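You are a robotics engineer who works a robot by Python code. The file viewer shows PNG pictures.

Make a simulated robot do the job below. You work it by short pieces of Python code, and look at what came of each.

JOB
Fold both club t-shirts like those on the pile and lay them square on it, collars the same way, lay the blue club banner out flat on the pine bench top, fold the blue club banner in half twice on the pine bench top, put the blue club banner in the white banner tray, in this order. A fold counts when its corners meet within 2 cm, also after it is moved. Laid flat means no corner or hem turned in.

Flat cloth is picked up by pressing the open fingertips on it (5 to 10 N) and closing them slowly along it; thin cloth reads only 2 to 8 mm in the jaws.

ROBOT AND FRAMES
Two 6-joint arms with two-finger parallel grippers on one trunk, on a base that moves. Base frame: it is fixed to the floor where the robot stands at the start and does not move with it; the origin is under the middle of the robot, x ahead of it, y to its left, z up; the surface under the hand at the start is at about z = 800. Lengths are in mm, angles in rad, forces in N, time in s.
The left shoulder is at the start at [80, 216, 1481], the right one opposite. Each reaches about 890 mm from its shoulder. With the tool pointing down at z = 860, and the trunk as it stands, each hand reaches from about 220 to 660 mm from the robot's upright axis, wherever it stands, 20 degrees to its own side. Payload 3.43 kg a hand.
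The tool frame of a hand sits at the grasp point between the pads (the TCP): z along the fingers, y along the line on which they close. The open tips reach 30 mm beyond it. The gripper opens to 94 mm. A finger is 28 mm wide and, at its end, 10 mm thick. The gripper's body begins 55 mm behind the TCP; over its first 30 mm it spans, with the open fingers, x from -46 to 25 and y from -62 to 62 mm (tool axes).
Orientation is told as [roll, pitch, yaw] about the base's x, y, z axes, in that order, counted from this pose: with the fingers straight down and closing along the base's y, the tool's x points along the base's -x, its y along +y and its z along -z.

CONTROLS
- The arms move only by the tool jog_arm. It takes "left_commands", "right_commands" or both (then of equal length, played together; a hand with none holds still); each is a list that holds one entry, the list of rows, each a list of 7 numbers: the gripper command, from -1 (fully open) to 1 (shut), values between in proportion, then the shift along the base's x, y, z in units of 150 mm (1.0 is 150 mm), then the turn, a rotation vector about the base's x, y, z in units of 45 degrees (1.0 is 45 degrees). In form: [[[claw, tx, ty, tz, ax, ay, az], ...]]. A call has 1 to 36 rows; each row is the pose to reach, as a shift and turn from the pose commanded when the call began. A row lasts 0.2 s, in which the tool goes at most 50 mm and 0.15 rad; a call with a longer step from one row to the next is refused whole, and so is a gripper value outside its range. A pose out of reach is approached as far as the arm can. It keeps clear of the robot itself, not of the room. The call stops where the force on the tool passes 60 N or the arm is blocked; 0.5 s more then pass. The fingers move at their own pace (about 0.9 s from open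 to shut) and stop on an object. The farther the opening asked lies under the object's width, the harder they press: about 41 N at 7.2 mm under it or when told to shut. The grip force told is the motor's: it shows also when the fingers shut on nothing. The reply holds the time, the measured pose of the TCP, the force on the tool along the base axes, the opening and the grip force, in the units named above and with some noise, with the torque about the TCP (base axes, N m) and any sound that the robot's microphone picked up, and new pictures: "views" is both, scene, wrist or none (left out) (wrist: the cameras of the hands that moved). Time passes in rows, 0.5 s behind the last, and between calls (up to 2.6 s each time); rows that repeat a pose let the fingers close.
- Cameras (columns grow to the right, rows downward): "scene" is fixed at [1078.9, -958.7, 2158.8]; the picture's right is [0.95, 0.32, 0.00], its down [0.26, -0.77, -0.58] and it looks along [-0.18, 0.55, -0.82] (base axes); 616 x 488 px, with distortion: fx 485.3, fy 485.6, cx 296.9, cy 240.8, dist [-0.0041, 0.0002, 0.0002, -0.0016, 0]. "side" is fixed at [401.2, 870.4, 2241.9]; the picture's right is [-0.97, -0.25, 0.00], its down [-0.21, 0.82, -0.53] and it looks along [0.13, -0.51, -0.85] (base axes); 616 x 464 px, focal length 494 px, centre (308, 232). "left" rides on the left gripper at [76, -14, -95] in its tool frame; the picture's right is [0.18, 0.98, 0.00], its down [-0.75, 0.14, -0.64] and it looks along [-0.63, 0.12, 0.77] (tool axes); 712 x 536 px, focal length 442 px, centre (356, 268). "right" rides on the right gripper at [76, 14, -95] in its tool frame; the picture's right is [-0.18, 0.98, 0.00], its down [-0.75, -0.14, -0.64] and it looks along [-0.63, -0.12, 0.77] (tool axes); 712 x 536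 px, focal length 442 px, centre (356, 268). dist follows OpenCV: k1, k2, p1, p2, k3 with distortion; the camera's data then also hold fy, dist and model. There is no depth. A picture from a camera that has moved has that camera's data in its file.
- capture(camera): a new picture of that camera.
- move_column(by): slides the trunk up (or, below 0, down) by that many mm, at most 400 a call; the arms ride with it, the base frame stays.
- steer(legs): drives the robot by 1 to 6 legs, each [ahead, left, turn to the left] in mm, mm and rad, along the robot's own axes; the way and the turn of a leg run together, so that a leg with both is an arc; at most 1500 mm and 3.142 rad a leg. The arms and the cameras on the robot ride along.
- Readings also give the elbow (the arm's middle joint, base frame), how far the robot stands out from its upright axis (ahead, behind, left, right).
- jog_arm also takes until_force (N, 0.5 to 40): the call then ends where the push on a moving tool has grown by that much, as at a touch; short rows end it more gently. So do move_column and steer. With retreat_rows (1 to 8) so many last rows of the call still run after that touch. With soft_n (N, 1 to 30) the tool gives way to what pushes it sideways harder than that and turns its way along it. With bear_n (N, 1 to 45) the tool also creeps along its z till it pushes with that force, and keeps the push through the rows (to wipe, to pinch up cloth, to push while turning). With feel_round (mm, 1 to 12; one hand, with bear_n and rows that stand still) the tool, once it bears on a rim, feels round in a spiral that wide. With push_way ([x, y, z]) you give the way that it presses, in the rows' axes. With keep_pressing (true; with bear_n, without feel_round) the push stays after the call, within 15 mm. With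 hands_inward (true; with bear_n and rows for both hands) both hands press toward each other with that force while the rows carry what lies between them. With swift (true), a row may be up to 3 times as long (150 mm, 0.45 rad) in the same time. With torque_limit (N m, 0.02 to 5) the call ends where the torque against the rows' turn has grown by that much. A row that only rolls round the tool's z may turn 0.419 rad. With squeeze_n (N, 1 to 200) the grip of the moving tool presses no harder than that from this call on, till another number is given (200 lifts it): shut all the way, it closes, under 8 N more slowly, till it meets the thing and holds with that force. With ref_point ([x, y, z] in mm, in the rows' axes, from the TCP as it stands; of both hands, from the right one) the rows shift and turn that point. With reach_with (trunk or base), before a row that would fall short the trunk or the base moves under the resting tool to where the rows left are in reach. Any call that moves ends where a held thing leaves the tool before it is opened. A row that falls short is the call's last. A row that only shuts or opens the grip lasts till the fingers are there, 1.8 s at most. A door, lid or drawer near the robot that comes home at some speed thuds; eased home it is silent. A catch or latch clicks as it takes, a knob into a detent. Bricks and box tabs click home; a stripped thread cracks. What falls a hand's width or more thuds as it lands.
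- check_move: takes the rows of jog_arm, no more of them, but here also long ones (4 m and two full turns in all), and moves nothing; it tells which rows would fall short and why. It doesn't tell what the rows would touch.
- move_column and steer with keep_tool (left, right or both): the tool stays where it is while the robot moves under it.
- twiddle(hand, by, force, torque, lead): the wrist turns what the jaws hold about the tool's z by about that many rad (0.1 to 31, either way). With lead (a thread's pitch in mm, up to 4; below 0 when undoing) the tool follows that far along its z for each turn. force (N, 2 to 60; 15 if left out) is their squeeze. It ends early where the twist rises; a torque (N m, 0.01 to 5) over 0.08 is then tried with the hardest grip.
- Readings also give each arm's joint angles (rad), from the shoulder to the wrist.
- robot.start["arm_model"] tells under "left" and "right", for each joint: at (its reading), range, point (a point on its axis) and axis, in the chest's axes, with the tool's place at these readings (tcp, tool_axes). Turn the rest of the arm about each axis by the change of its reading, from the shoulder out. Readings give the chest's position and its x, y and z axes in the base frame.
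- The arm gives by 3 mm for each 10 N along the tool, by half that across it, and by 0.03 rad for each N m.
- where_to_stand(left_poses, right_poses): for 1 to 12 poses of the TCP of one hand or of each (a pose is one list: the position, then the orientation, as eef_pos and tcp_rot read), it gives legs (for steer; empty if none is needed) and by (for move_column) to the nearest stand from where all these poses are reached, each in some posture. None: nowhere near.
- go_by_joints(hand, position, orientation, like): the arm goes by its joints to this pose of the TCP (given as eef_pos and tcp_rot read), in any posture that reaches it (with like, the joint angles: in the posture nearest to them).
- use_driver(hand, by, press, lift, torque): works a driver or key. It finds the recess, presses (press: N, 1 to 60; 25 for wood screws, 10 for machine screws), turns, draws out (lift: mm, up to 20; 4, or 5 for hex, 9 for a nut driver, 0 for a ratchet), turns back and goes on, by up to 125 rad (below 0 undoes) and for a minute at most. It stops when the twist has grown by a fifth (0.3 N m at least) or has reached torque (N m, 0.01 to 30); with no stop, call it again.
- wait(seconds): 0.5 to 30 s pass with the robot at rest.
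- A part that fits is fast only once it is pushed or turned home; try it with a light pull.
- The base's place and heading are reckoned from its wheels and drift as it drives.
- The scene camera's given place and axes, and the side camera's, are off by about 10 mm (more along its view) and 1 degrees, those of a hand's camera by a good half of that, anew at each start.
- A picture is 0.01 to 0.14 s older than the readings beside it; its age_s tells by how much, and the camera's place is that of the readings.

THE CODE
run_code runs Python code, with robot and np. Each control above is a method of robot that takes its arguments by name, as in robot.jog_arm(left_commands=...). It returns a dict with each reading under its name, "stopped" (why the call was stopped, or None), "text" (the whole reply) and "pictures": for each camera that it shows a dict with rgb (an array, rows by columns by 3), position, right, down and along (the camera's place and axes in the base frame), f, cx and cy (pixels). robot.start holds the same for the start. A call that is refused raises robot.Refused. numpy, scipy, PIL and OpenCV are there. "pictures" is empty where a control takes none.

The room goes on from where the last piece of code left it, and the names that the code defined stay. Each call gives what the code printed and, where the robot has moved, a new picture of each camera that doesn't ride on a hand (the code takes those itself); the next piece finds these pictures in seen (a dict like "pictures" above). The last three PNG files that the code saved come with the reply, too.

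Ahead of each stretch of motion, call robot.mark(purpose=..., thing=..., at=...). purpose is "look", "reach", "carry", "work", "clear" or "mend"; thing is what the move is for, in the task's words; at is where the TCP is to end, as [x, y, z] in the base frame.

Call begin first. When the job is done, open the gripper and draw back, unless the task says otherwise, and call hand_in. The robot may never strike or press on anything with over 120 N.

Request:
begin()

```text
The code runs in /workdir/runs/start0.
clock: 0.0
left_eef_pos: [487.1, 242.8, 1021.7]
left_tcp_rot: [0.0, -0.002, 0.002]
left_contact_force: [0.0, 0.0, 0.0]
left_ft_torque: [0.0, 0.0, 0.0]
left_finger_gap: 94.1
left_grasp_force: 0.0
left_joint angles: [0.066, 0.183, 0.0, 1.808, 0.0, -1.99, -0.065]
left_elbow: [182.0, 222.0, 1131.0]
right_eef_pos: [611.9, -199.5, 1086.1]
right_tcp_rot: [0.0, 0.0, 0.0]
right_contact_force: [0.0, 0.0, 0.0]
right_ft_torque: [0.0, 0.0, 0.0]
right_finger_gap: 94.1
right_grasp_force: 0.1
right_joint angles: [-0.03, 0.571, 0.0, 1.421, 0.0, -1.991, 0.03]
right_elbow: [307.0, -209.0, 1196.0]
trunk travel left (down, up): [-812.0, 28.0]
robot x, y, heading: [-0.3, -0.8, 0.002]
stands out: [660.0, 330.0, 300.0, 300.0]
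chest position: [0.4, -0.0, 1480.4]
chest axes: [[1.0, 0.0, -0.0003], [0.0, 1.0, 0.0], [0.0003, 0.0, 1.0]]
at 0 s; pictures: scene, side
```

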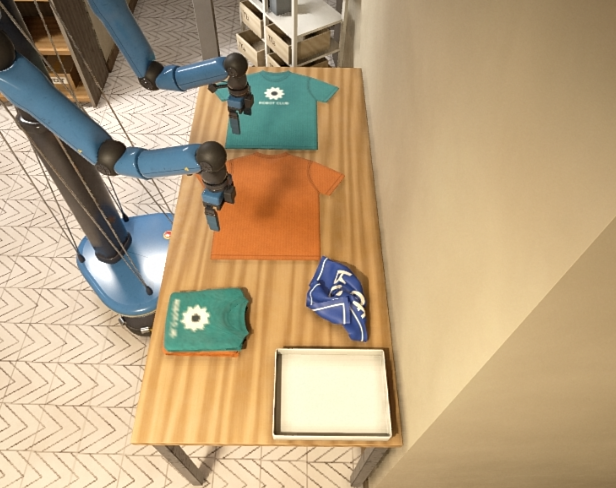

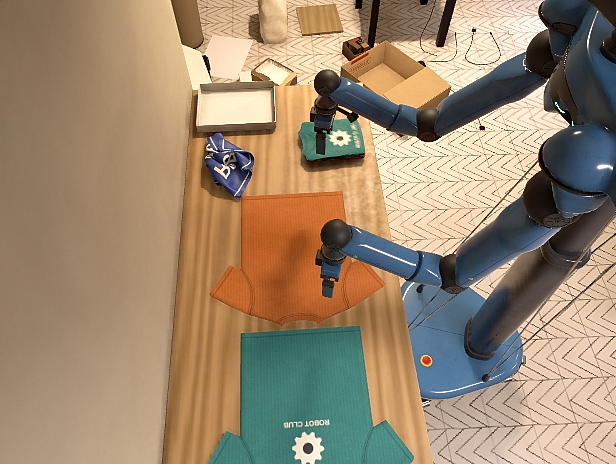

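```python
import numpy as np, cv2, json
from PIL import Image
print(robot.start.keys())
for k,v in robot.start.items():
    if k not in('pictures','text'): print(k, v)
P=robot.start['pictures']
for k,v in P.items():
    print(k,{a:(b if a!='rgb' else b.shape) for a,b in v.items()})
for k in ['scene','side']:
    im=Image.fromarray(P[k]['rgb']); im.resize((im.width*2,im.height*2),Image.LANCZOS).save(k+'_0.png')
```

```text
dict_keys(['stopped', 'text', 'clock', 'left_eef_pos', 'left_tcp_rot', 'left_contact_force', 'left_ft_torque', 'left_finger_gap', 'left_grasp_force', 'left_joint angles', 'left_elbow', 'right_eef_pos', 'right_tcp_rot', 'right_contact_force', 'right_ft_torque', 'right_finger_gap', 'right_grasp_force', 'right_joint angles', 'right_elbow', 'trunk travel left (down, up)', 'robot x, y, heading', 'stands out', 'chest position', 'chest axes', 'pictures', 'arm_model'])
stopped None
clock 0.0
left_eef_pos [487.1, 242.8, 1021.7]
left_tcp_rot [0.0, -0.002, 0.002]
left_contact_force [0.0, 0.0, 0.0]
left_ft_torque [0.0, 0.0, 0.0]
left_finger_gap 94.1
left_grasp_force 0.0
left_joint angles [0.066, 0.183, 0.0, 1.808, 0.0, -1.99, -0.065]
left_elbow [182.0, 222.0, 1131.0]
right_eef_pos [611.9, -199.5, 1086.1]
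right_tcp_rot [0.0, 0.0, 0.0]
right_contact_force [0.0, 0.0, 0.0]
right_ft_torque [0.0, 0.0, 0.0]
right_finger_gap 94.1
right_grasp_force 0.1
right_joint angles [-0.03, 0.571, 0.0, 1.421, 0.0, -1.991, 0.03]
right_elbow [307.0, -209.0, 1196.0]
trunk travel left (down, up) [-812.0, 28.0]
robot x, y, heading [-0.3, -0.8, 0.002]
stands out [660.0, 330.0, 300.0, 300.0]
chest position [0.4, -0.0, 1480.4]
chest axes [[1.0, 0.0, -0.0003], [0.0, 1.0, 0.0], [0.0003, 0.0, 1.0]]
arm_model {'left': {'at': [0.06632, 0.18326, 0.0, 1.80903, -0.00052, -1.99037, -0.06528], 'range': [[-1.8675, 1.8675], [-1.15192, 2.16421], [0.0, 0.0], [0.03491, 2.56563], [-2.86234, 2.86234], [-2.00713, 2.00713], [-3.00197, 3.00197]], 'point': [[79.6, 215.6, 102.1], [79.6, 215.6, 0.2], [99.4, 216.9, -106.7], [181.9, 222.4, -349.4], [289.5, 229.6, -341.6], [486.1, 242.6, -253.2], [486.3, 242.7, -323.2]], 'axis': [[-0.0003, 0.0, 1.0], [0.0663, -0.9978, 0.0], [0.0, 0.0, 0.0], [0.0663, -0.9978, 0.0], [-0.9104, -0.0605, -0.4093], [0.0665, -0.9978, -0.0005], [-0.0021, -0.0007, 1.0]], 'slides': [False, False, False, False, False, False, False], 'tcp': [486.5, 242.7, -458.2], 'tool_axes': [[-1.0, -0.0012, -0.0021], [-0.0012, 1.0, 0.0007], [0.0021, 0.0007, -1.0]]}, 'right': {'at': [-0.03037, 0.5709, 0.0, 1.4207, 0.0, -1.99125, 0.03037], 'range': [[-1.8675, 1.8675], [-1.15192, 2.16421], [0.0, 0.0], [0.03491, 2.56563], [-2.86234, 2.86234], [-2.00713, 2.00713], [-3.00197, 3.00197]], 'point': [[79.6, -215.6, 102.1], [79.6, -215.6, 0.2], [138.4, -213.9, -91.2], [306.6, -208.8, -284.7], [414.4, -205.5, -276.9], [611.4, -199.5, -188.7], [611.4, -199.5, -258.7]], 'axis': [[0.0003, 0.0, -1.0], [0.0303, -0.9995, 0.0], [0.0, 0.0, 0.0], [0.0303, -0.9995, 0.0], [0.9123, 0.0277, 0.4086], [0.0303, -0.9995, 0.0], [0.0004, 0.0, -1.0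]], 'slides': [False, False, False, False, False, False, False], 'tcp': [611.5, -199.5, -393.7], 'tool_axes': [[-1.0, 0.0, -0.0004], [0.0, 1.0, 0.0], [0.0004, 0.0, -1.0]]}}
scene {'position': array([1078.9, -958.7, 2158.8]), 'right': array([0.9483, 0.3174, 0.    ]), 'down': array([ 0.2588, -0.7731, -0.579 ]), 'along': array([-0.1838,  0.5491, -0.8153]), 'f': 485.3, 'cx': 296.9, 'cy': 240.8, 'fy': 485.6, 'dist': array([-0.0041,  0.0002,  0.0002, -0.0016,  0.    ]), 'model': 'radial', 'age_s': 0.104, 'rgb': (488, 616, 3)}
right {'position': array([ 536.3, -184.6, 1180.7]), 'right': array([1.851e-01, 9.827e-01, 7.000e-04]), 'down': array([ 0.7533, -0.1423,  0.6421]), 'along': array([ 0.631 , -0.1184, -0.7667]), 'f': 442.1, 'cx': 356.0, 'cy': 268.0, 'age_s': 0.036, 'rgb': (536, 712, 3)}
left {'position': array([ 412.5,  228.9, 1115.7]), 'right': array([-1.843e-01,  9.829e-01,  7.000e-04]), 'down': array([0.7522, 0.1407, 0.6438]), 'along': array([ 0.6327,  0.1192, -0.7652]), 'f': 442.1, 'cx': 356.0, 'cy': 268.0, 'age_s': 0.042, 'rgb': (536, 712, 3)}
side {'position': array([ 401.2,  870.4, 2241.9]), 'right': array([-0.9691, -0.2467,  0.    ]), 'down': array([-0.2094,  0.8226, -0.5287]), 'along': array([ 0.1304, -0.5123, -0.8488]), 'f': 493.5, 'cx': 308.0, 'cy': 232.0, 'age_s': 0.047, 'rgb': (464, 616, 3)}
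at 0 s; pictures: scene_0.png, side_0.png
```

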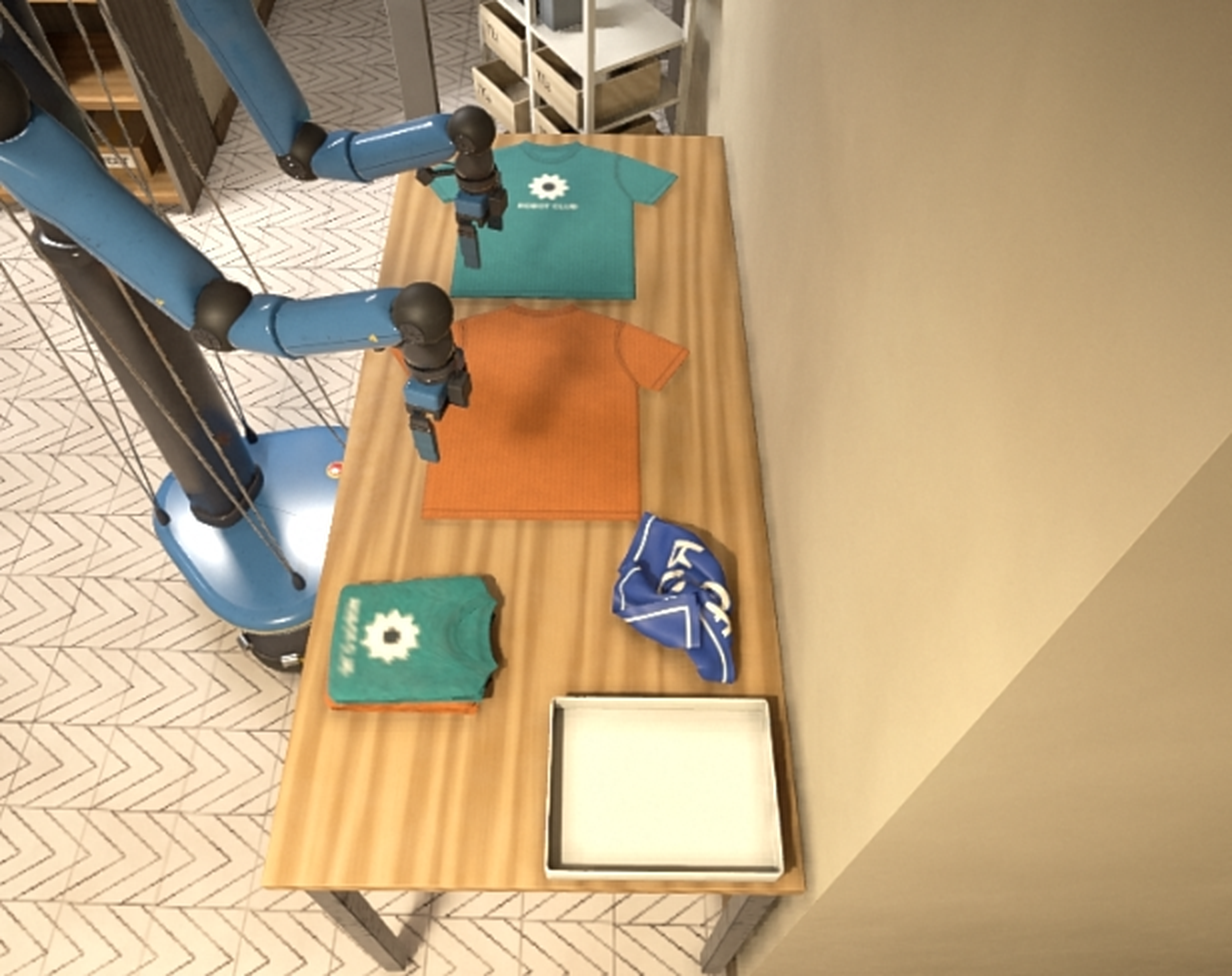

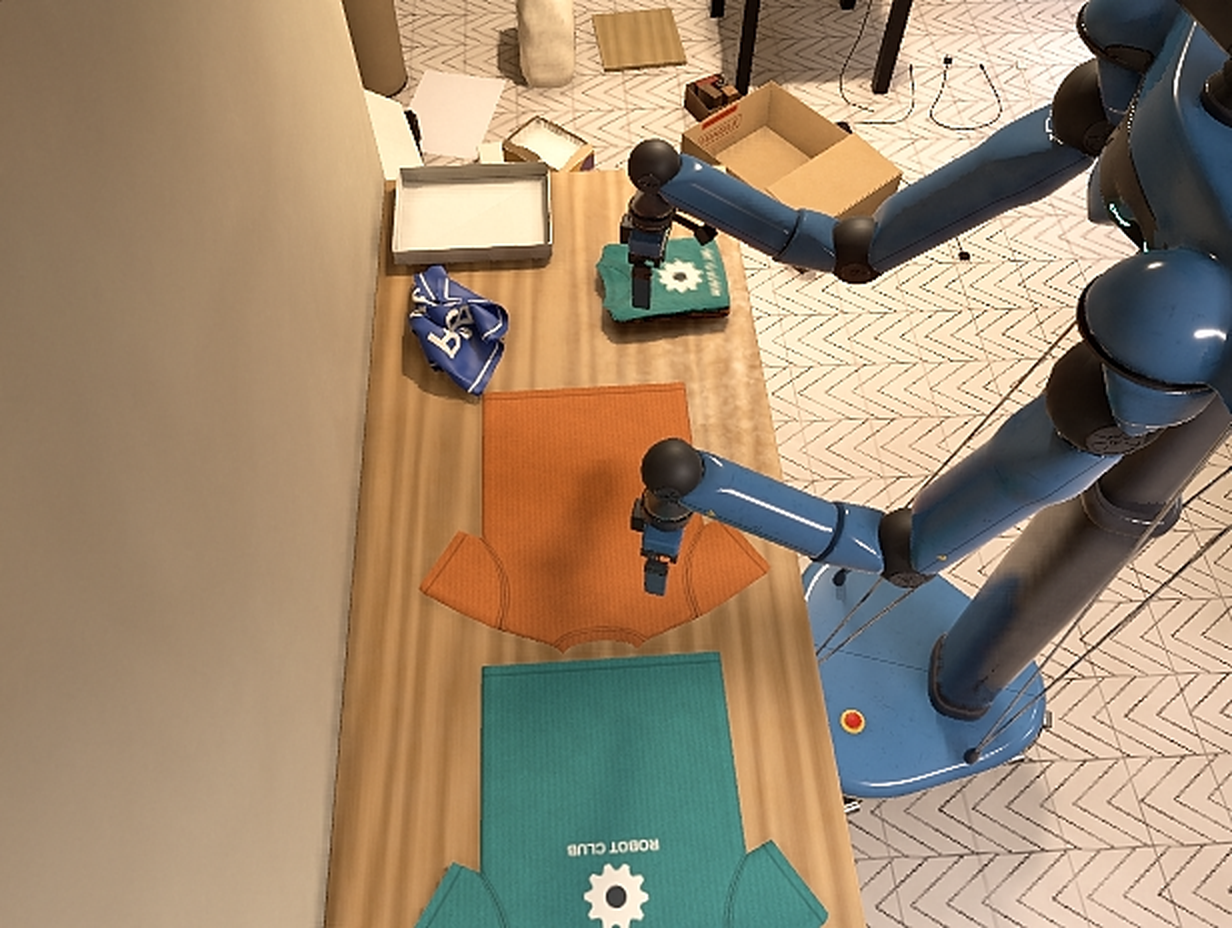

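```python
def proj(c,X):
    X=np.asarray(X,float); d=X-np.asarray(c['position'])
    z=d@c['along']; x=(d@c['right'])/z; y=(d@c['down'])/z
    if 'dist' in c:
        k1,k2,p1,p2,k3=c['dist']; r2=x*x+y*y; s=1+k1*r2+k2*r2**2+k3*r2**3
        x,y=x*s+2*p1*x*y+p2*(r2+2*x*x), y*s+p1*(r2+2*y*y)+2*p2*x*y
    return np.stack([c['f']*x+c['cx'],c.get('fy',c['f'])*y+c['cy']],-1)
def ray(c,u,v):
    x=(u-c['cx'])/c['f']; y=(v-c['cy'])/c.get('fy',c['f'])
    if 'dist' in c:
        k1,k2,p1,p2,k3=c['dist']; x0,y0=x,y
        for _ in range(5):
            r2=x*x+y*y; s=1+k1*r2+k2*r2**2+k3*r2**3
            x,y=(x0-2*p1*x*y-p2*(r2+2*x*x))/s,(y0-p1*(r2+2*y*y)-2*p2*x*y)/s
    d=np.asarray(c['along'])+x*np.asarray(c['right'])+y*np.asarray(c['down']); return d/np.linalg.norm(d)
def unp(c,u,v,z=800):
    d=ray(c,u,v); p=np.asarray(c['position']); return p+d*(z-p[2])/d[2]
def ortho(c,x0,x1,y0,y1,z=800,s=1.0,grid=100):
    # up = +x, left = +y
    xs=np.arange(x1,x0,-1/s); ys=np.arange(y1,y0,-1/s)
    Y,X=np.meshgrid(ys,xs); W=np.stack([X,Y,np.full_like(X,z)],-1)
    uv=proj(c,W).astype(np.float32)
    bad=((W-c['position'])@c['along'])<10
    uv[bad]=-10
    im=cv2.remap(np.ascontiguousarray(c['rgb']),uv[...,0],uv[...,1],cv2.INTER_CUBIC)
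    if grid:
        ov=im.copy()
        for x in np.arange(np.ceil(x0/grid)*grid,x1,grid):
            r=int(round((x1-x)*s)); cv2.line(ov,(0,r),(im.shape[1],r),(255,255,255),1)
        for y in np.arange(np.ceil(y0/grid)*grid,y1,grid):
            q=int(round((y1-y)*s)); cv2.line(ov,(q,0),(q,im.shape[0]),(255,255,255),1)
        im=cv2.addWeighted(ov,0.3,im,0.7,0)
        for x in np.arange(np.ceil(x0/grid)*grid,x1,grid):
            r=int(round((x1-x)*s)); cv2.putText(im,str(int(x)),(2,r-2),0,0.4,(255,0,0),1)
        for y in np.arange(np.ceil(y0/grid)*grid,y1,grid):
            q=int(round((y1-y)*s)); cv2.putText(im,str(int(y)),(q+2,12),0,0.4,(255,0,0),1)
    return im
def save(n,im): Image.fromarray(im).save(n+'.png')
save('o1',ortho(P['scene'],0,1400,-1100,1200,s=0.65))
save('o2',ortho(P['side'],0,1400,-1100,1200,s=0.65))
save('w',np.hstack([P['left']['rgb'],P['right']['rgb']]))
```

```text
at 0 s; pictures: o1.png, o2.png, w.png
```

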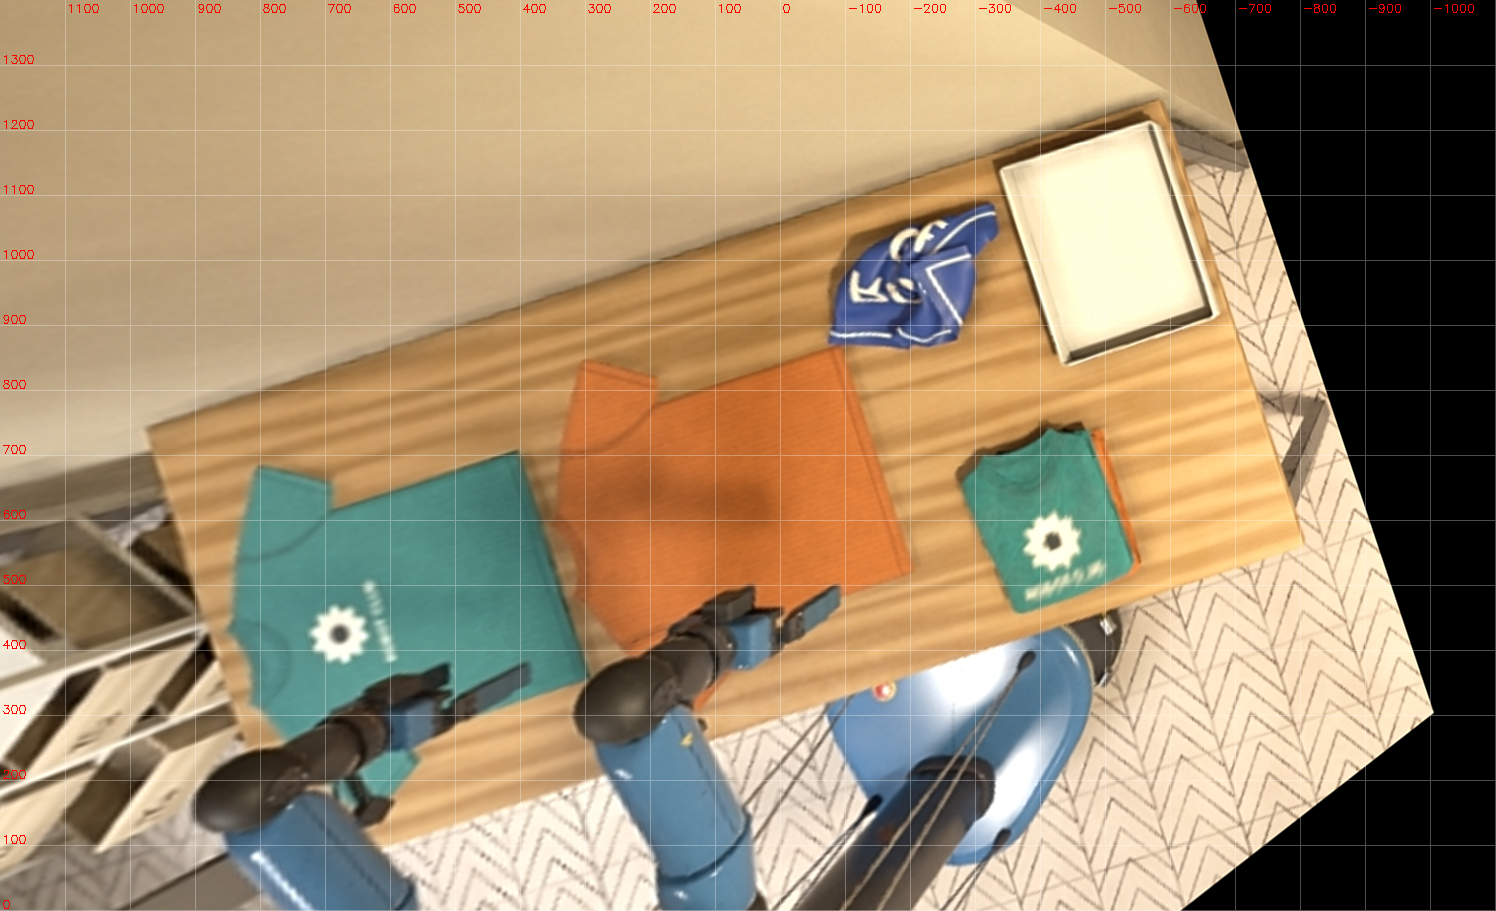

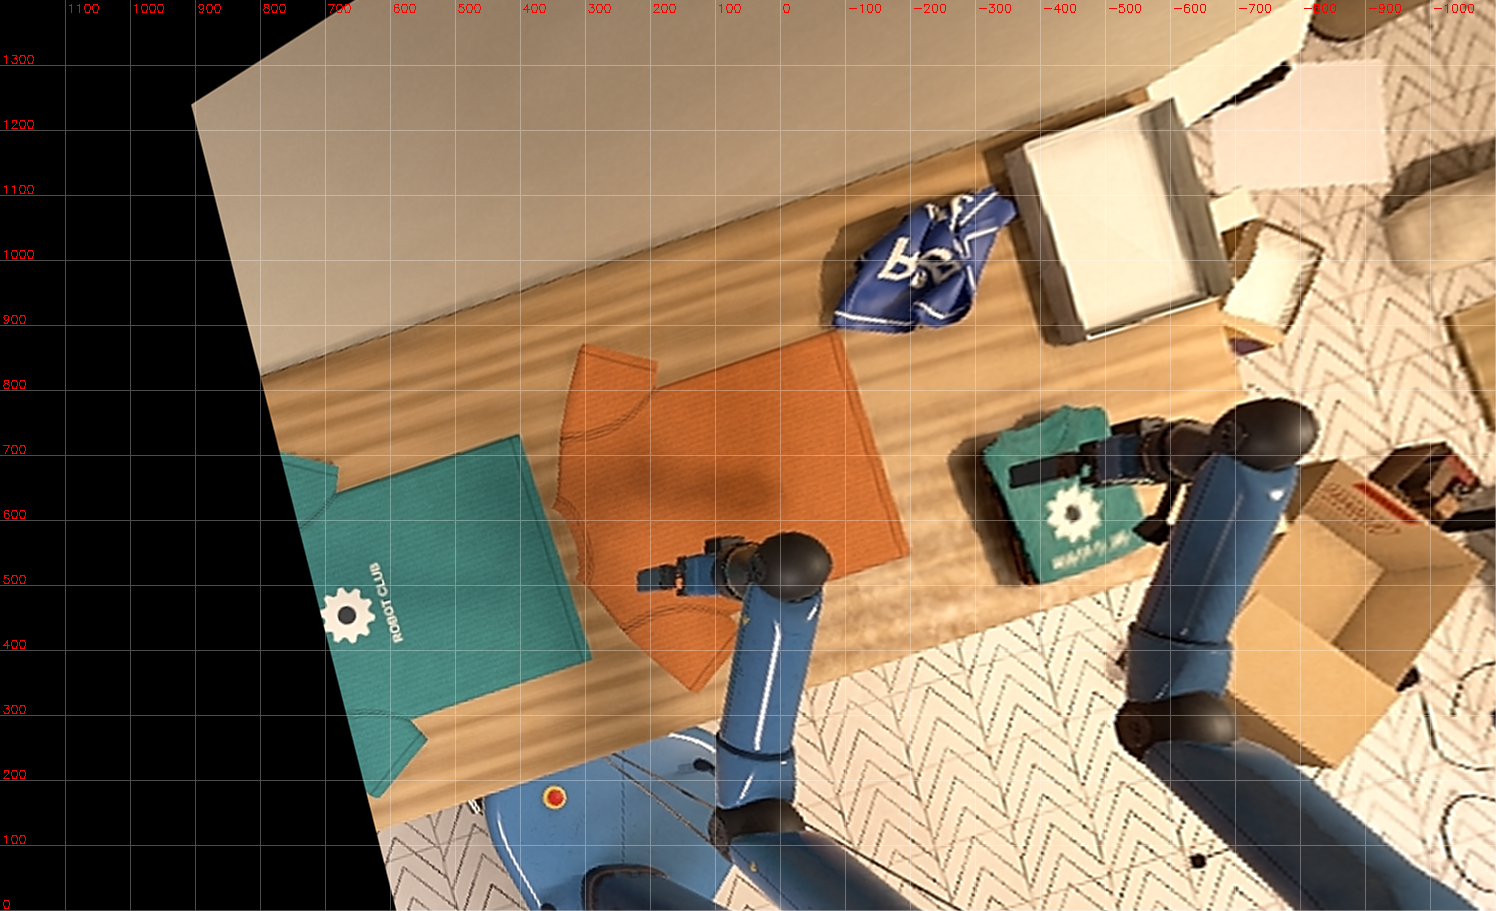

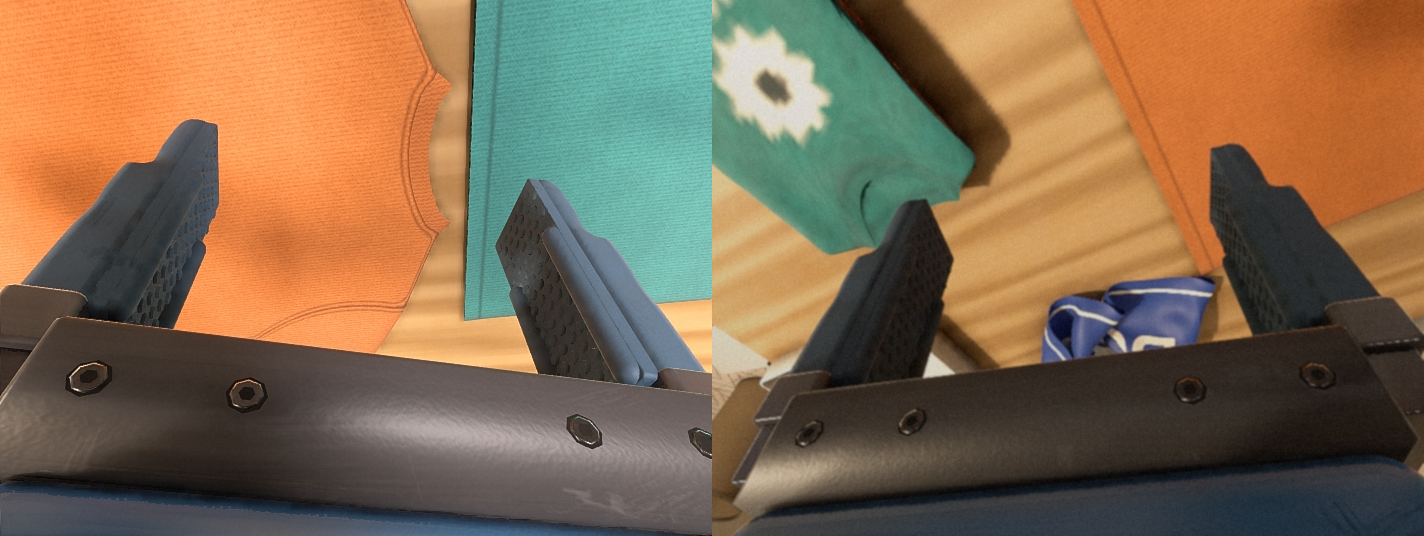

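```python
def cap(name,n=1):
    acc=None
    for i in range(n):
        r=robot.capture(camera=name); c=r['pictures'][name]
        acc=c['rgb'].astype(np.float32) if acc is None else acc+c['rgb']
    c=dict(c); c['rgb']=np.clip(acc/n,0,255).astype(np.uint8); return c
r=robot.capture(camera='scene'); print(r.keys()); print(r['text'])
C0={k:cap(k,6) for k in ['scene','side','left','right']}
def crop(c,x0,y0,x1,y1,s):
    return cv2.resize(c['rgb'][y0:y1,x0:x1],None,fx=s,fy=s,interpolation=cv2.INTER_CUBIC)
save('a',np.hstack([crop(C0['scene'],150,270,270,375,6),crop(C0['side'],275,90,395,195,6)]))
save('b',np.hstack([crop(C0['scene'],285,245,395,355,6),crop(C0['side'],175,110,285,220,6)]))
save('c',np.vstack([ortho(C0['left'],300,1000,-600,700,s=1),ortho(C0['right'],300,1000,-600,700,s=1)]))
print(robot.capture(camera='scene').get('clock'))
```

```text
dict_keys(['stopped', 'text', 'taken', 'pictures'])
taken
None
at 0 s; pictures: a.png, b.png, c.png
```

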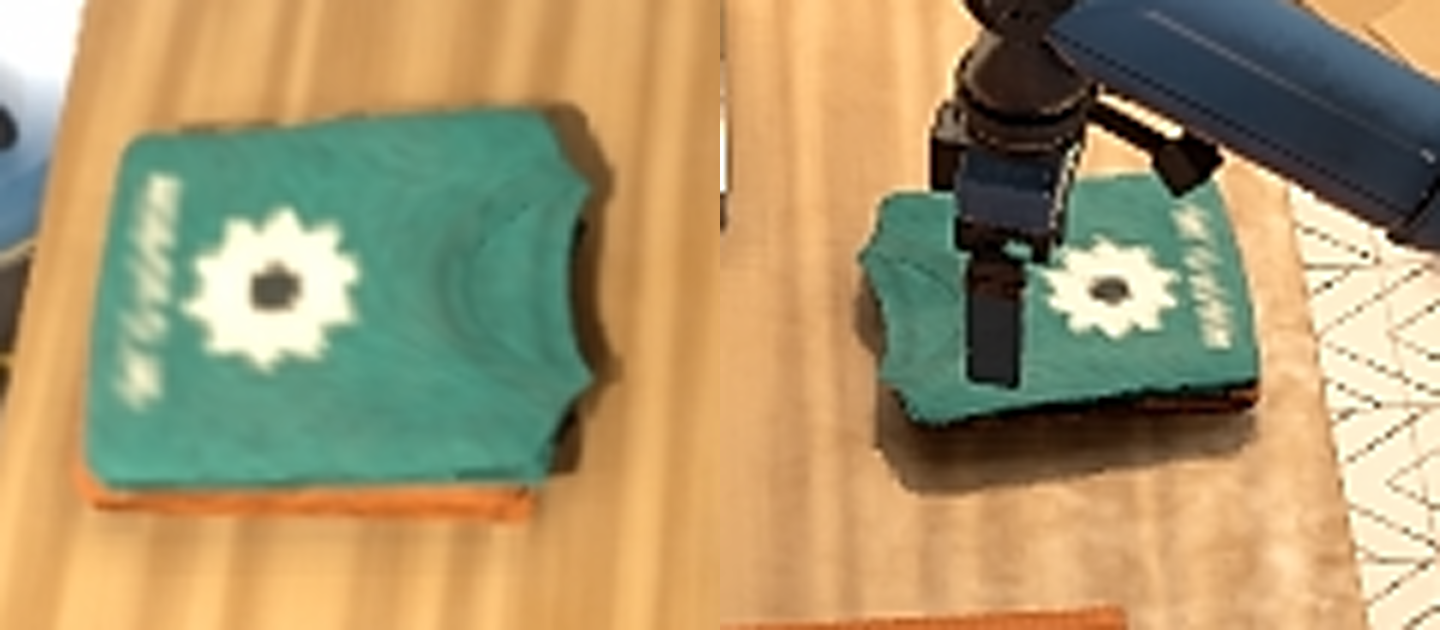

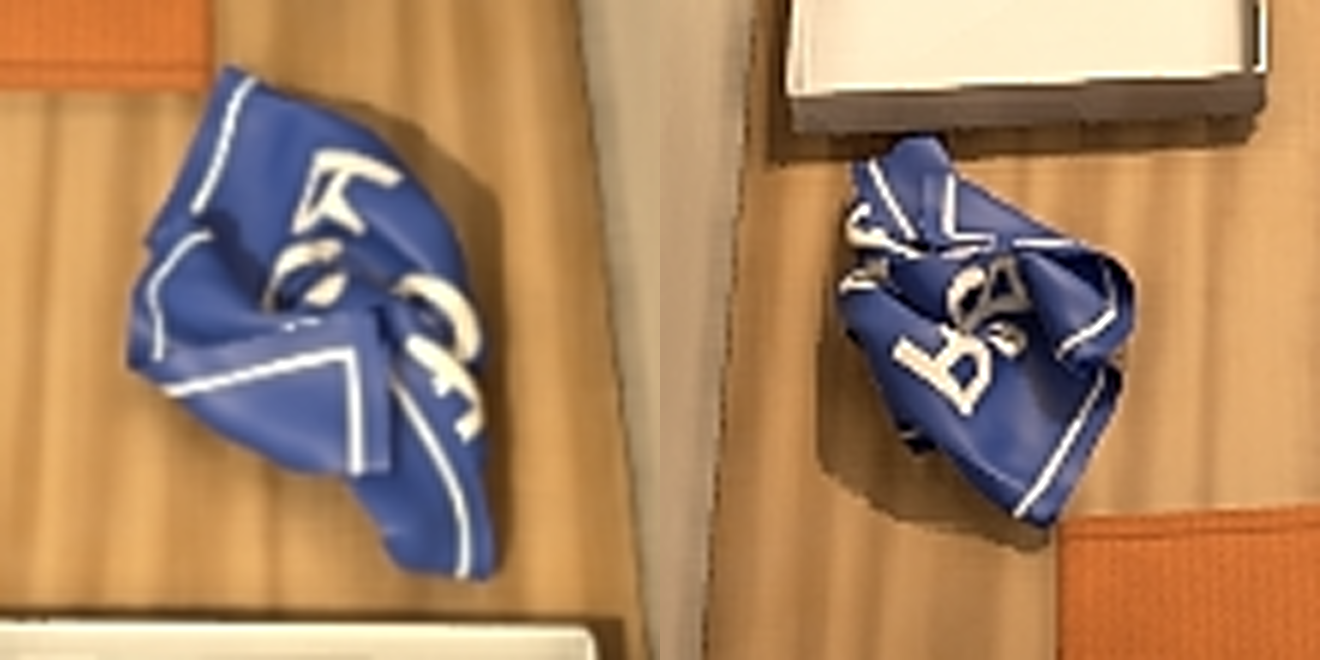

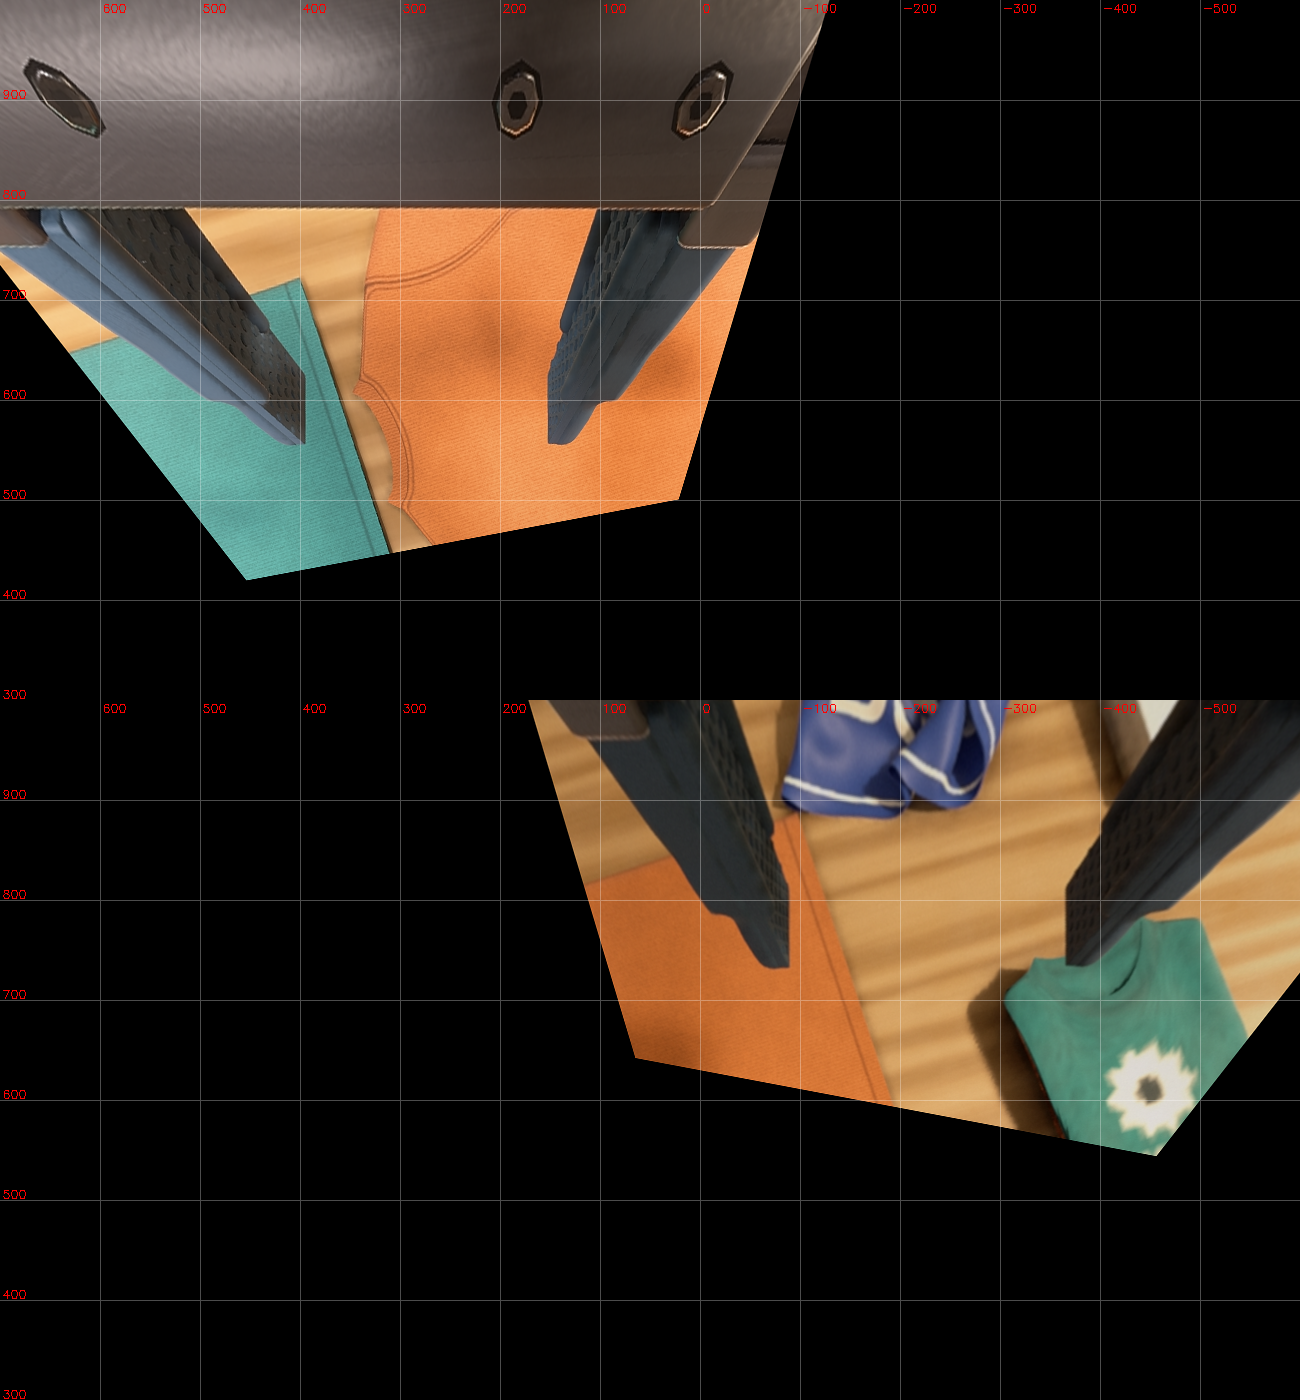

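```python
def cropg(c,x0,y0,x1,y1,s,step=10):
    im=cv2.resize(c['rgb'][y0:y1,x0:x1],None,fx=s,fy=s,interpolation=cv2.INTER_CUBIC).copy()
    for x in range((x0//step+1)*step,x1,step):
        q=int((x-x0+0.5)*s); cv2.line(im,(q,0),(q,6),(255,255,0),1)
        if x%(2*step)==0: cv2.putText(im,str(x),(q-10,18),0,0.4,(255,255,0),1)
    for y in range((y0//step+1)*step,y1,step):
        q=int((y-y0+0.5)*s); cv2.line(im,(0,q),(6,q),(255,255,0),1)
        if y%(2*step)==0: cv2.putText(im,str(y),(8,q+4),0,0.4,(255,255,0),1)
    return im
save('a',cropg(C0['scene'],180,55,400,275,5))
save('b',cropg(C0['side'],190,180,440,464,4))
save('c',np.hstack([cropg(C0['scene'],0,0,230,350,3),cropg(C0['side'],386,114,616,464,3)]))
```

```text
at 0 s; pictures: a.png, b.png, c.png
```

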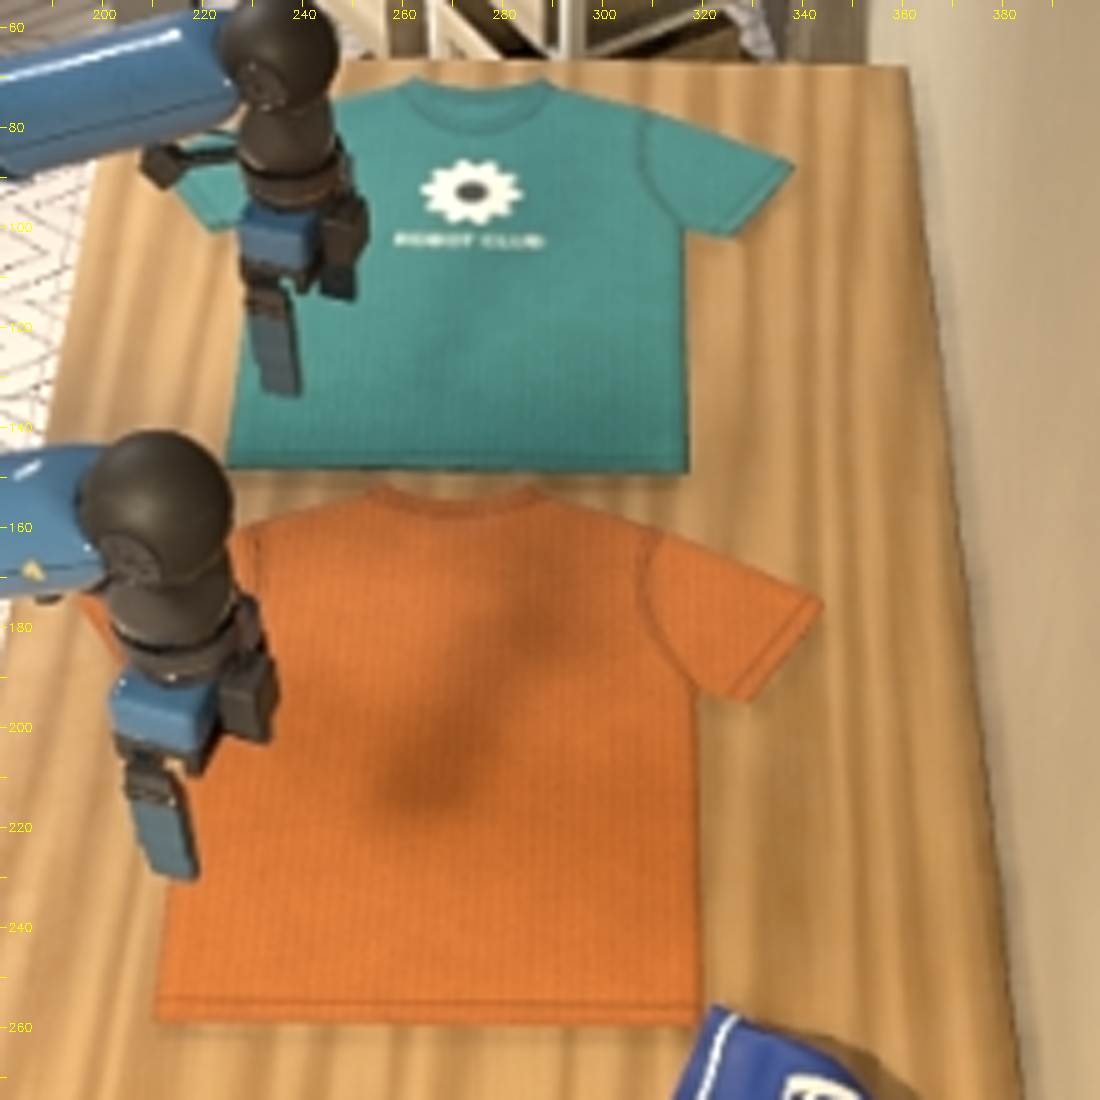

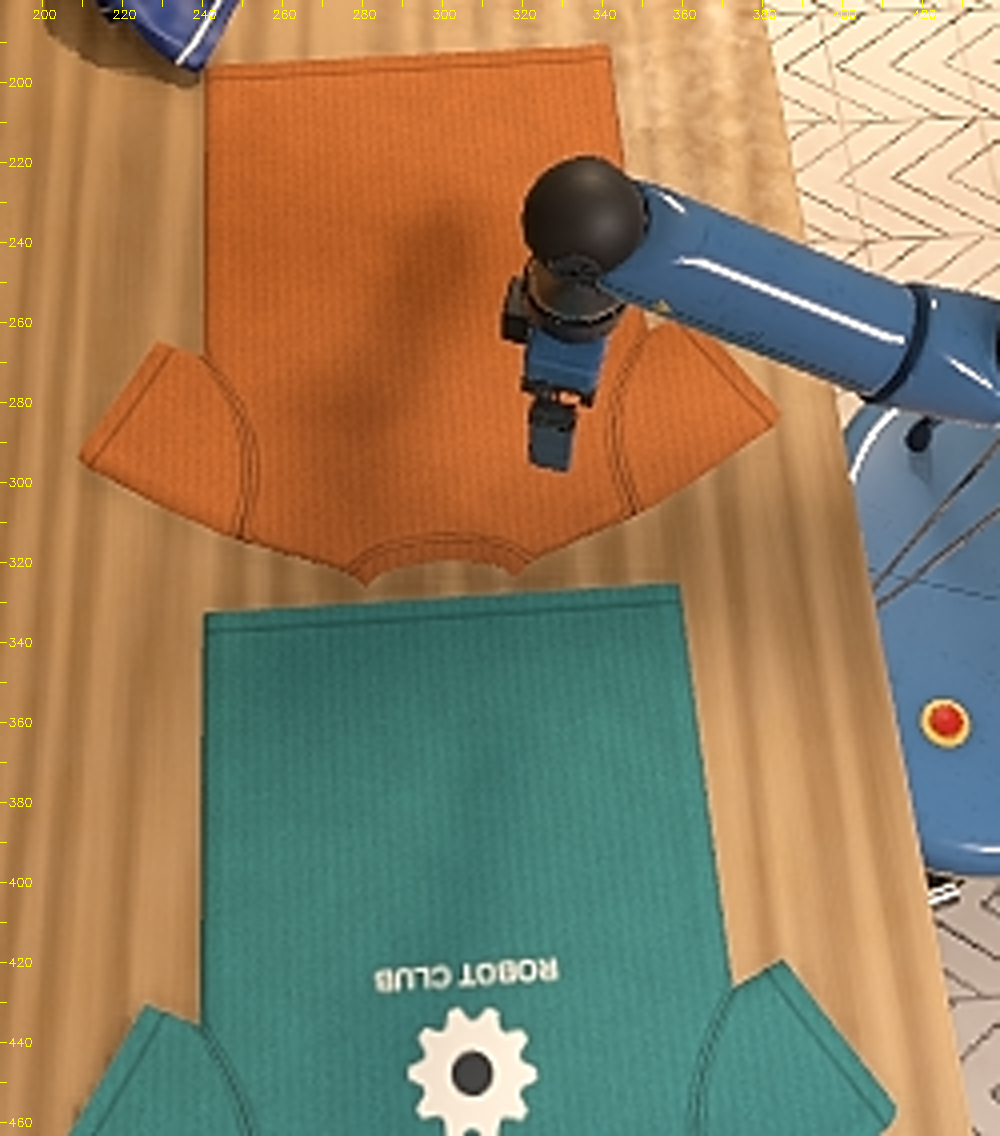

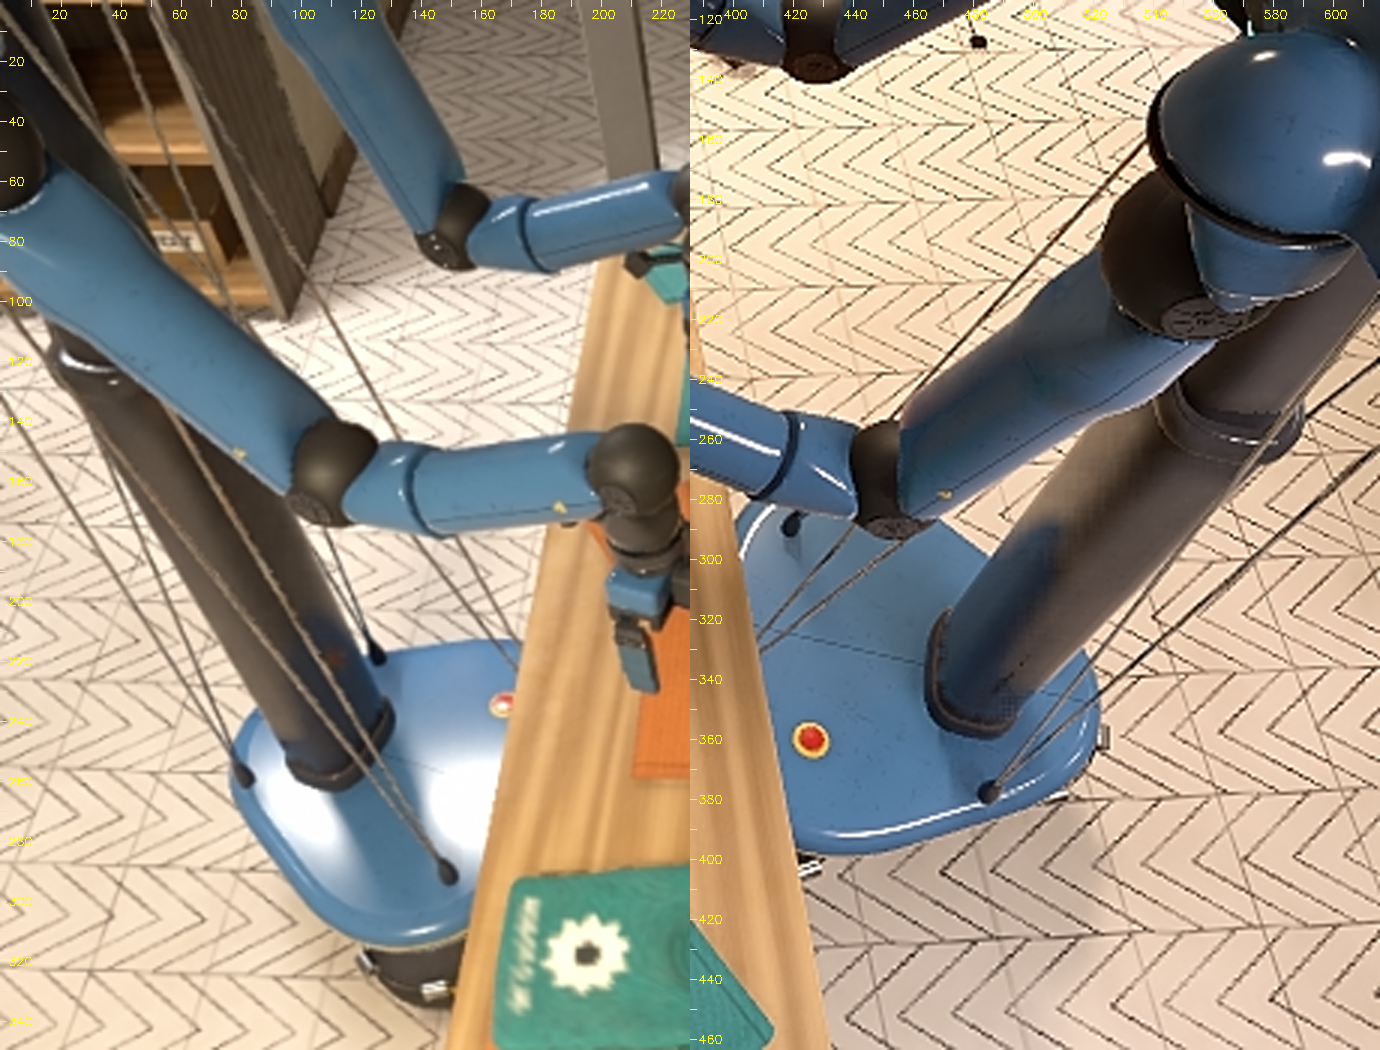

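```python
from scipy.optimize import least_squares
from scipy.spatial.transform import Rotation as Rot
sc=lambda X,Y:(X/5+179.5,Y/5+54.5)
sd=lambda X,Y:(X/4+189.5,Y/4+179.5)
obs={'scene':{'ohn':sc(153,1021),'ohf':sc(704,1026),'oft':sc(824,604),'ofl':sc(748,704),'ofa':sc(698,688),'ocf':sc(527,484),'ocn':sc(385,484),
 'thn':sc(226,470),'thf':sc(690,474),'tfa':sc(685,231),'tfl':sc(732,239),'tft':sc(796,167),'gear':sc(472,191),'tnl':sc(215,232),'tcn':sc(415,77),'tcf':sc(543,78)},
 'side':{'ohn':sd(608,44),'ohf':sd(205,67),'oft':sd(79,458),'ofl':sd(158,342),'ofa':sd(205,357),'ocf':sd(367,587),'ocn':sd(516,576),'ont':sd(781,415),
 'thn':sd(679,584),'thf':sd(205,614),'tfa':sd(201,1025),'tfl':sd(147,1005),'gear':sd(473,1073),'tnl':sd(783,959),'tna':sd(733,986),'tnt':sd(897,1111)},
 'left':{'ocf':(450,222),'ocn':(452,87),'thf':(465,320)},
 'right':{'ohf':(493,275)}}
known=[('scene',sc(175,877),[611.9,-199.5-53,1056]),('scene',sc(281,394),[487.1,242.8-53,992]),('side',sd(549,469),[487.1,242.8+53,992])]
def adj(c,p):
    c=dict(c); R=Rot.from_rotvec(p[3:6]).as_matrix()
    c['position']=np.asarray(c['position'])+p[:3]
    for k in('right','down','along'): c[k]=R@np.asarray(c[k])
    return c
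names=sorted({k for o in obs.values() for k in o}); cams=['scene','side','left','right']
x0=np.r_[np.zeros(24),802,np.concatenate([unp(C0[[c for c in cams if n in obs[c]][0]],*obs[[c for c in cams if n in obs[c]][0]][n])[:2] for n in names])]
def res(x):
    r=[]; z=x[24]; pts={n:np.r_[x[25+2*i:27+2*i],z] for i,n in enumerate(names)}
    cc={c:adj(C0[c],x[6*i:6*i+6]) for i,c in enumerate(cams)}
    for i,c in enumerate(cams):
        s=(8,0.012) if i<2 else (3.5,0.007)
        r+=list(x[6*i:6*i+3]/s[0])+list(x[6*i+3:6*i+6]/s[1])
        for n,uv in obs[c].items(): r+=list((proj(cc[c],pts[n])-uv)/(0.4 if i<2 else 1.5))
    for c,uv,X in known: r+=list((proj(cc[c],X)-uv)/0.9)
    r.append((z-802)/5); return np.array(r)
S=least_squares(res,x0); x=S.x
print(np.round(x[:24].reshape(4,6),4),x[24],np.round(S.fun,1))
CAL={'scene':x[0:6],'side':x[6:12]}
pts={n:x[25+2*i:27+2*i] for i,n in enumerate(names)}
for n in names: print(n,np.round(pts[n],1))
def ang(a,b): d=pts[b]-pts[a]; return np.degrees(np.arctan2(d[1],d[0])),np.linalg.norm(d)
print(ang('ohn','ohf'),ang('thn','thf'),ang('ont','oft'),ang('ohf','ofa'),ang('thf','tfa'),ang('tnt','tft'))
cs=adj(C0['scene'],CAL['scene']); cd=adj(C0['side'],CAL['side'])
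T={'fl':unp(cs,907/5+179.5,66/5+54.5),'fr':unp(cs,402.5,444.5),'nr':unp(cs,131.5,443),'n1':unp(cs,200,81),'n2':unp(cd,432,463),'n3':unp(cd,382,184)}
for k,v in T.items(): print(k,v.round(0))
def tri(obsl):
    A=np.zeros((3,3));b=np.zeros(3)
    for c,uv in obsl:
        d=ray(c,*uv);M=np.eye(3)-np.outer(d,d);A+=M;b+=M@c['position']
    X=np.linalg.solve(A,b); return X,[float(np.linalg.norm(proj(c,X)-uv).round(1)) for c,uv in obsl]
print('estop',tri([(cs,(503/3-.5,706/3-.5)),(cd,(386+(811-690)/3-.5,114+740/3-.5))]))
print('anchor FR',tri([(cs,(448/3-.5,873/3-.5)),(cd,(386+(792-690)/3-.5,114+524/3-.5))]))
print('anchor RL',tri([(cs,(377/3-.5,655/3-.5)),(cd,(386+(990-690)/3-.5,114+793/3-.5))]))
print('pile gear',tri([(cs,(150+274/6-.5,270+287/6-.5)),(cd,(275+(1109-720)/6-.5,90+290/6-.5)),(adj(C0['right'],x[18:24]),(772-712,86))]))
```

```text
[[ 1.8782e+00  9.6804e+00  7.1830e-01 -4.8000e-03 -9.3000e-03 -1.0000e-04]
 [ 1.4786e+00 -4.3059e+00  2.8647e+00 -1.4000e-03  3.4000e-03 -4.3000e-03]
 [ 2.5321e+00 -3.0932e+00  1.3108e+00 -2.9000e-03 -5.2000e-03 -3.8000e-03]
 [ 5.0960e-01 -8.6770e-01  2.6470e-01 -1.2000e-03 -1.1000e-03 -1.4000e-03]] 803.7373910833692 [ 0.2  1.2  0.1 -0.4 -0.8 -0.   0.1  0.2 -0.1 -0.   0.5  0.   0.1  0.5
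 -0.8 -0.1  1.3 -0.  -0.2 -0.8  0.1 -1.1 -0.3 -0.5  0.4 -1.1 -0.8  0.8
  0.  -0.   0.5  1.  -1.   1.  -0.   0.  -0.   0.   0.2 -0.5  0.4 -0.1
  0.3 -0.4  0.2  0.2 -0.1  0.1  0.4  0.1  0.1  0.4 -0.7 -0.1  1.  -0.7
 -0.3  0.1 -0.  -0.   0.  -0.6 -0.   0.2  0.2 -0.4 -0.5  0.3  0.3  0.3
 -0.6  0.6  0.  -0.   0.  -0.   0.7 -0.9  0.4 -0.4 -0.7 -0.5  0.6  0.1
 -0.4 -0.1 -0.5  0.3  0.1 -0.2  0.1 -0.2 -0.2 -0.2 -0.1  0.1  0.1 -0.6
  0.6  0.3 -0.  -1.2  0.3]
gear [449.  660.4]
ocf [611.5 343.2]
ocn [503.7 307.9]
ofa [796.3 185.3]
ofl [836.9 181.9]
oft [863.8 296. ]
ohf [887.2 -94.8]
ohn [ 540.3 -208.9]
ont [327.5 121.7]
tcf [453.5 832.7]
tcn [343.8 796.1]
tfa [637.1 675.4]
tfl [677.6 673. ]
tft [704.  786.2]
thf [726.3 395.6]
thn [380.4 282.6]
tna [288.6 562.4]
tnl [258.5 537.1]
tnt [168.1 613.9]
(np.float64(18.206244834909242), np.float64(365.16705878329475)) (np.float64(18.08071423799627), np.float64(363.88988694602506)) (np.float64(18.003937147089744), np.float64(563.9344718761707)) (np.float64(107.98347496314622), np.float64(294.4410094071235)) (np.float64(107.68058093492074), np.float64(293.66925021956007)) (np.float64(17.821789123735787), np.float64(562.966358490592))
fl [760. 964. 800.]
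fr [1263. -579.  800.]
nr [ 582. -803.  800.]
n1 [109. 636. 800.]
n2 [118. 616. 800.]
n3 [ 403. -278.  800.]
estop (array([ 77.70683243, 144.63032263, 265.15707671]), [0.6, 0.8])
anchor FR (array([ 147.64179539, -161.70938122,  282.27214457]), [0.2, 0.3])
anchor RL (array([-157.56435678,  163.14338126,  277.3065209 ]), [0.3, 0.4])
pile gear (array([ 599.13217426, -429.3452372 ,  834.34738254]), [1.0, 0.4, 7.4])
at 0 s; pictures: none, as the robot has not moved
```

```python
TH=np.radians(18.0)
RT=Rot.from_euler('z',TH).as_matrix()   # table->base
def t2b(p): return RT@np.asarray(p,float)
def b2t(p): return RT.T@np.asarray(p,float)
HC={'left':None,'right':None}
def camT(c,name=None):
    if name in CAL: c=adj(c,CAL[name])
    c=dict(c)
    for k in('position','right','down','along'): c[k]=RT.T@np.asarray(c[k],float)
    return c
def capT(name,n=3): return camT(cap(name,n),name)
for n in names: print(n,b2t(np.r_[pts[n],0])[:2].round(1),end='; ')
A=camT(C0['scene'],'scene'); B=camT(C0['side'],'side')
save('a',np.hstack([ortho(A,280,640,-760,-420,z=834,s=2,grid=50),ortho(B,280,640,-760,-420,z=834,s=2,grid=50)]))
save('b',np.hstack([cropg(C0['scene'],0,0,190,310,4),cropg(C0['side'],386,0,616,310,4)]))
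save('c',np.vstack([ortho(A,280,1040,-980,720,z=803,s=.9),ortho(B,280,1040,-980,720,z=803,s=.9)]))
```

```text
gear [631.1 489.3]; ocf [687.6 137.5]; ocn [574.2 137.2]; ofa [814.6 -69.8]; ofl [852.1 -85.6]; oft [913.   14.6]; ohf [ 814.5 -364.3]; ohn [ 449.3 -365.6]; ont [349.1  14.5]; tcf [688.7 651.8]; tcn [573.  650.8]; tfa [814.6 445.4]; tfl [852.4 430.7]; tft [912.5 530.2]; thf [813.  151.8]; thn [449.1 151.3]; tna [448.3 445.7]; tnl [411.8 431. ]; tnt [349.5 532. ];
at 0 s; pictures: a.png, b.png, c.png
```

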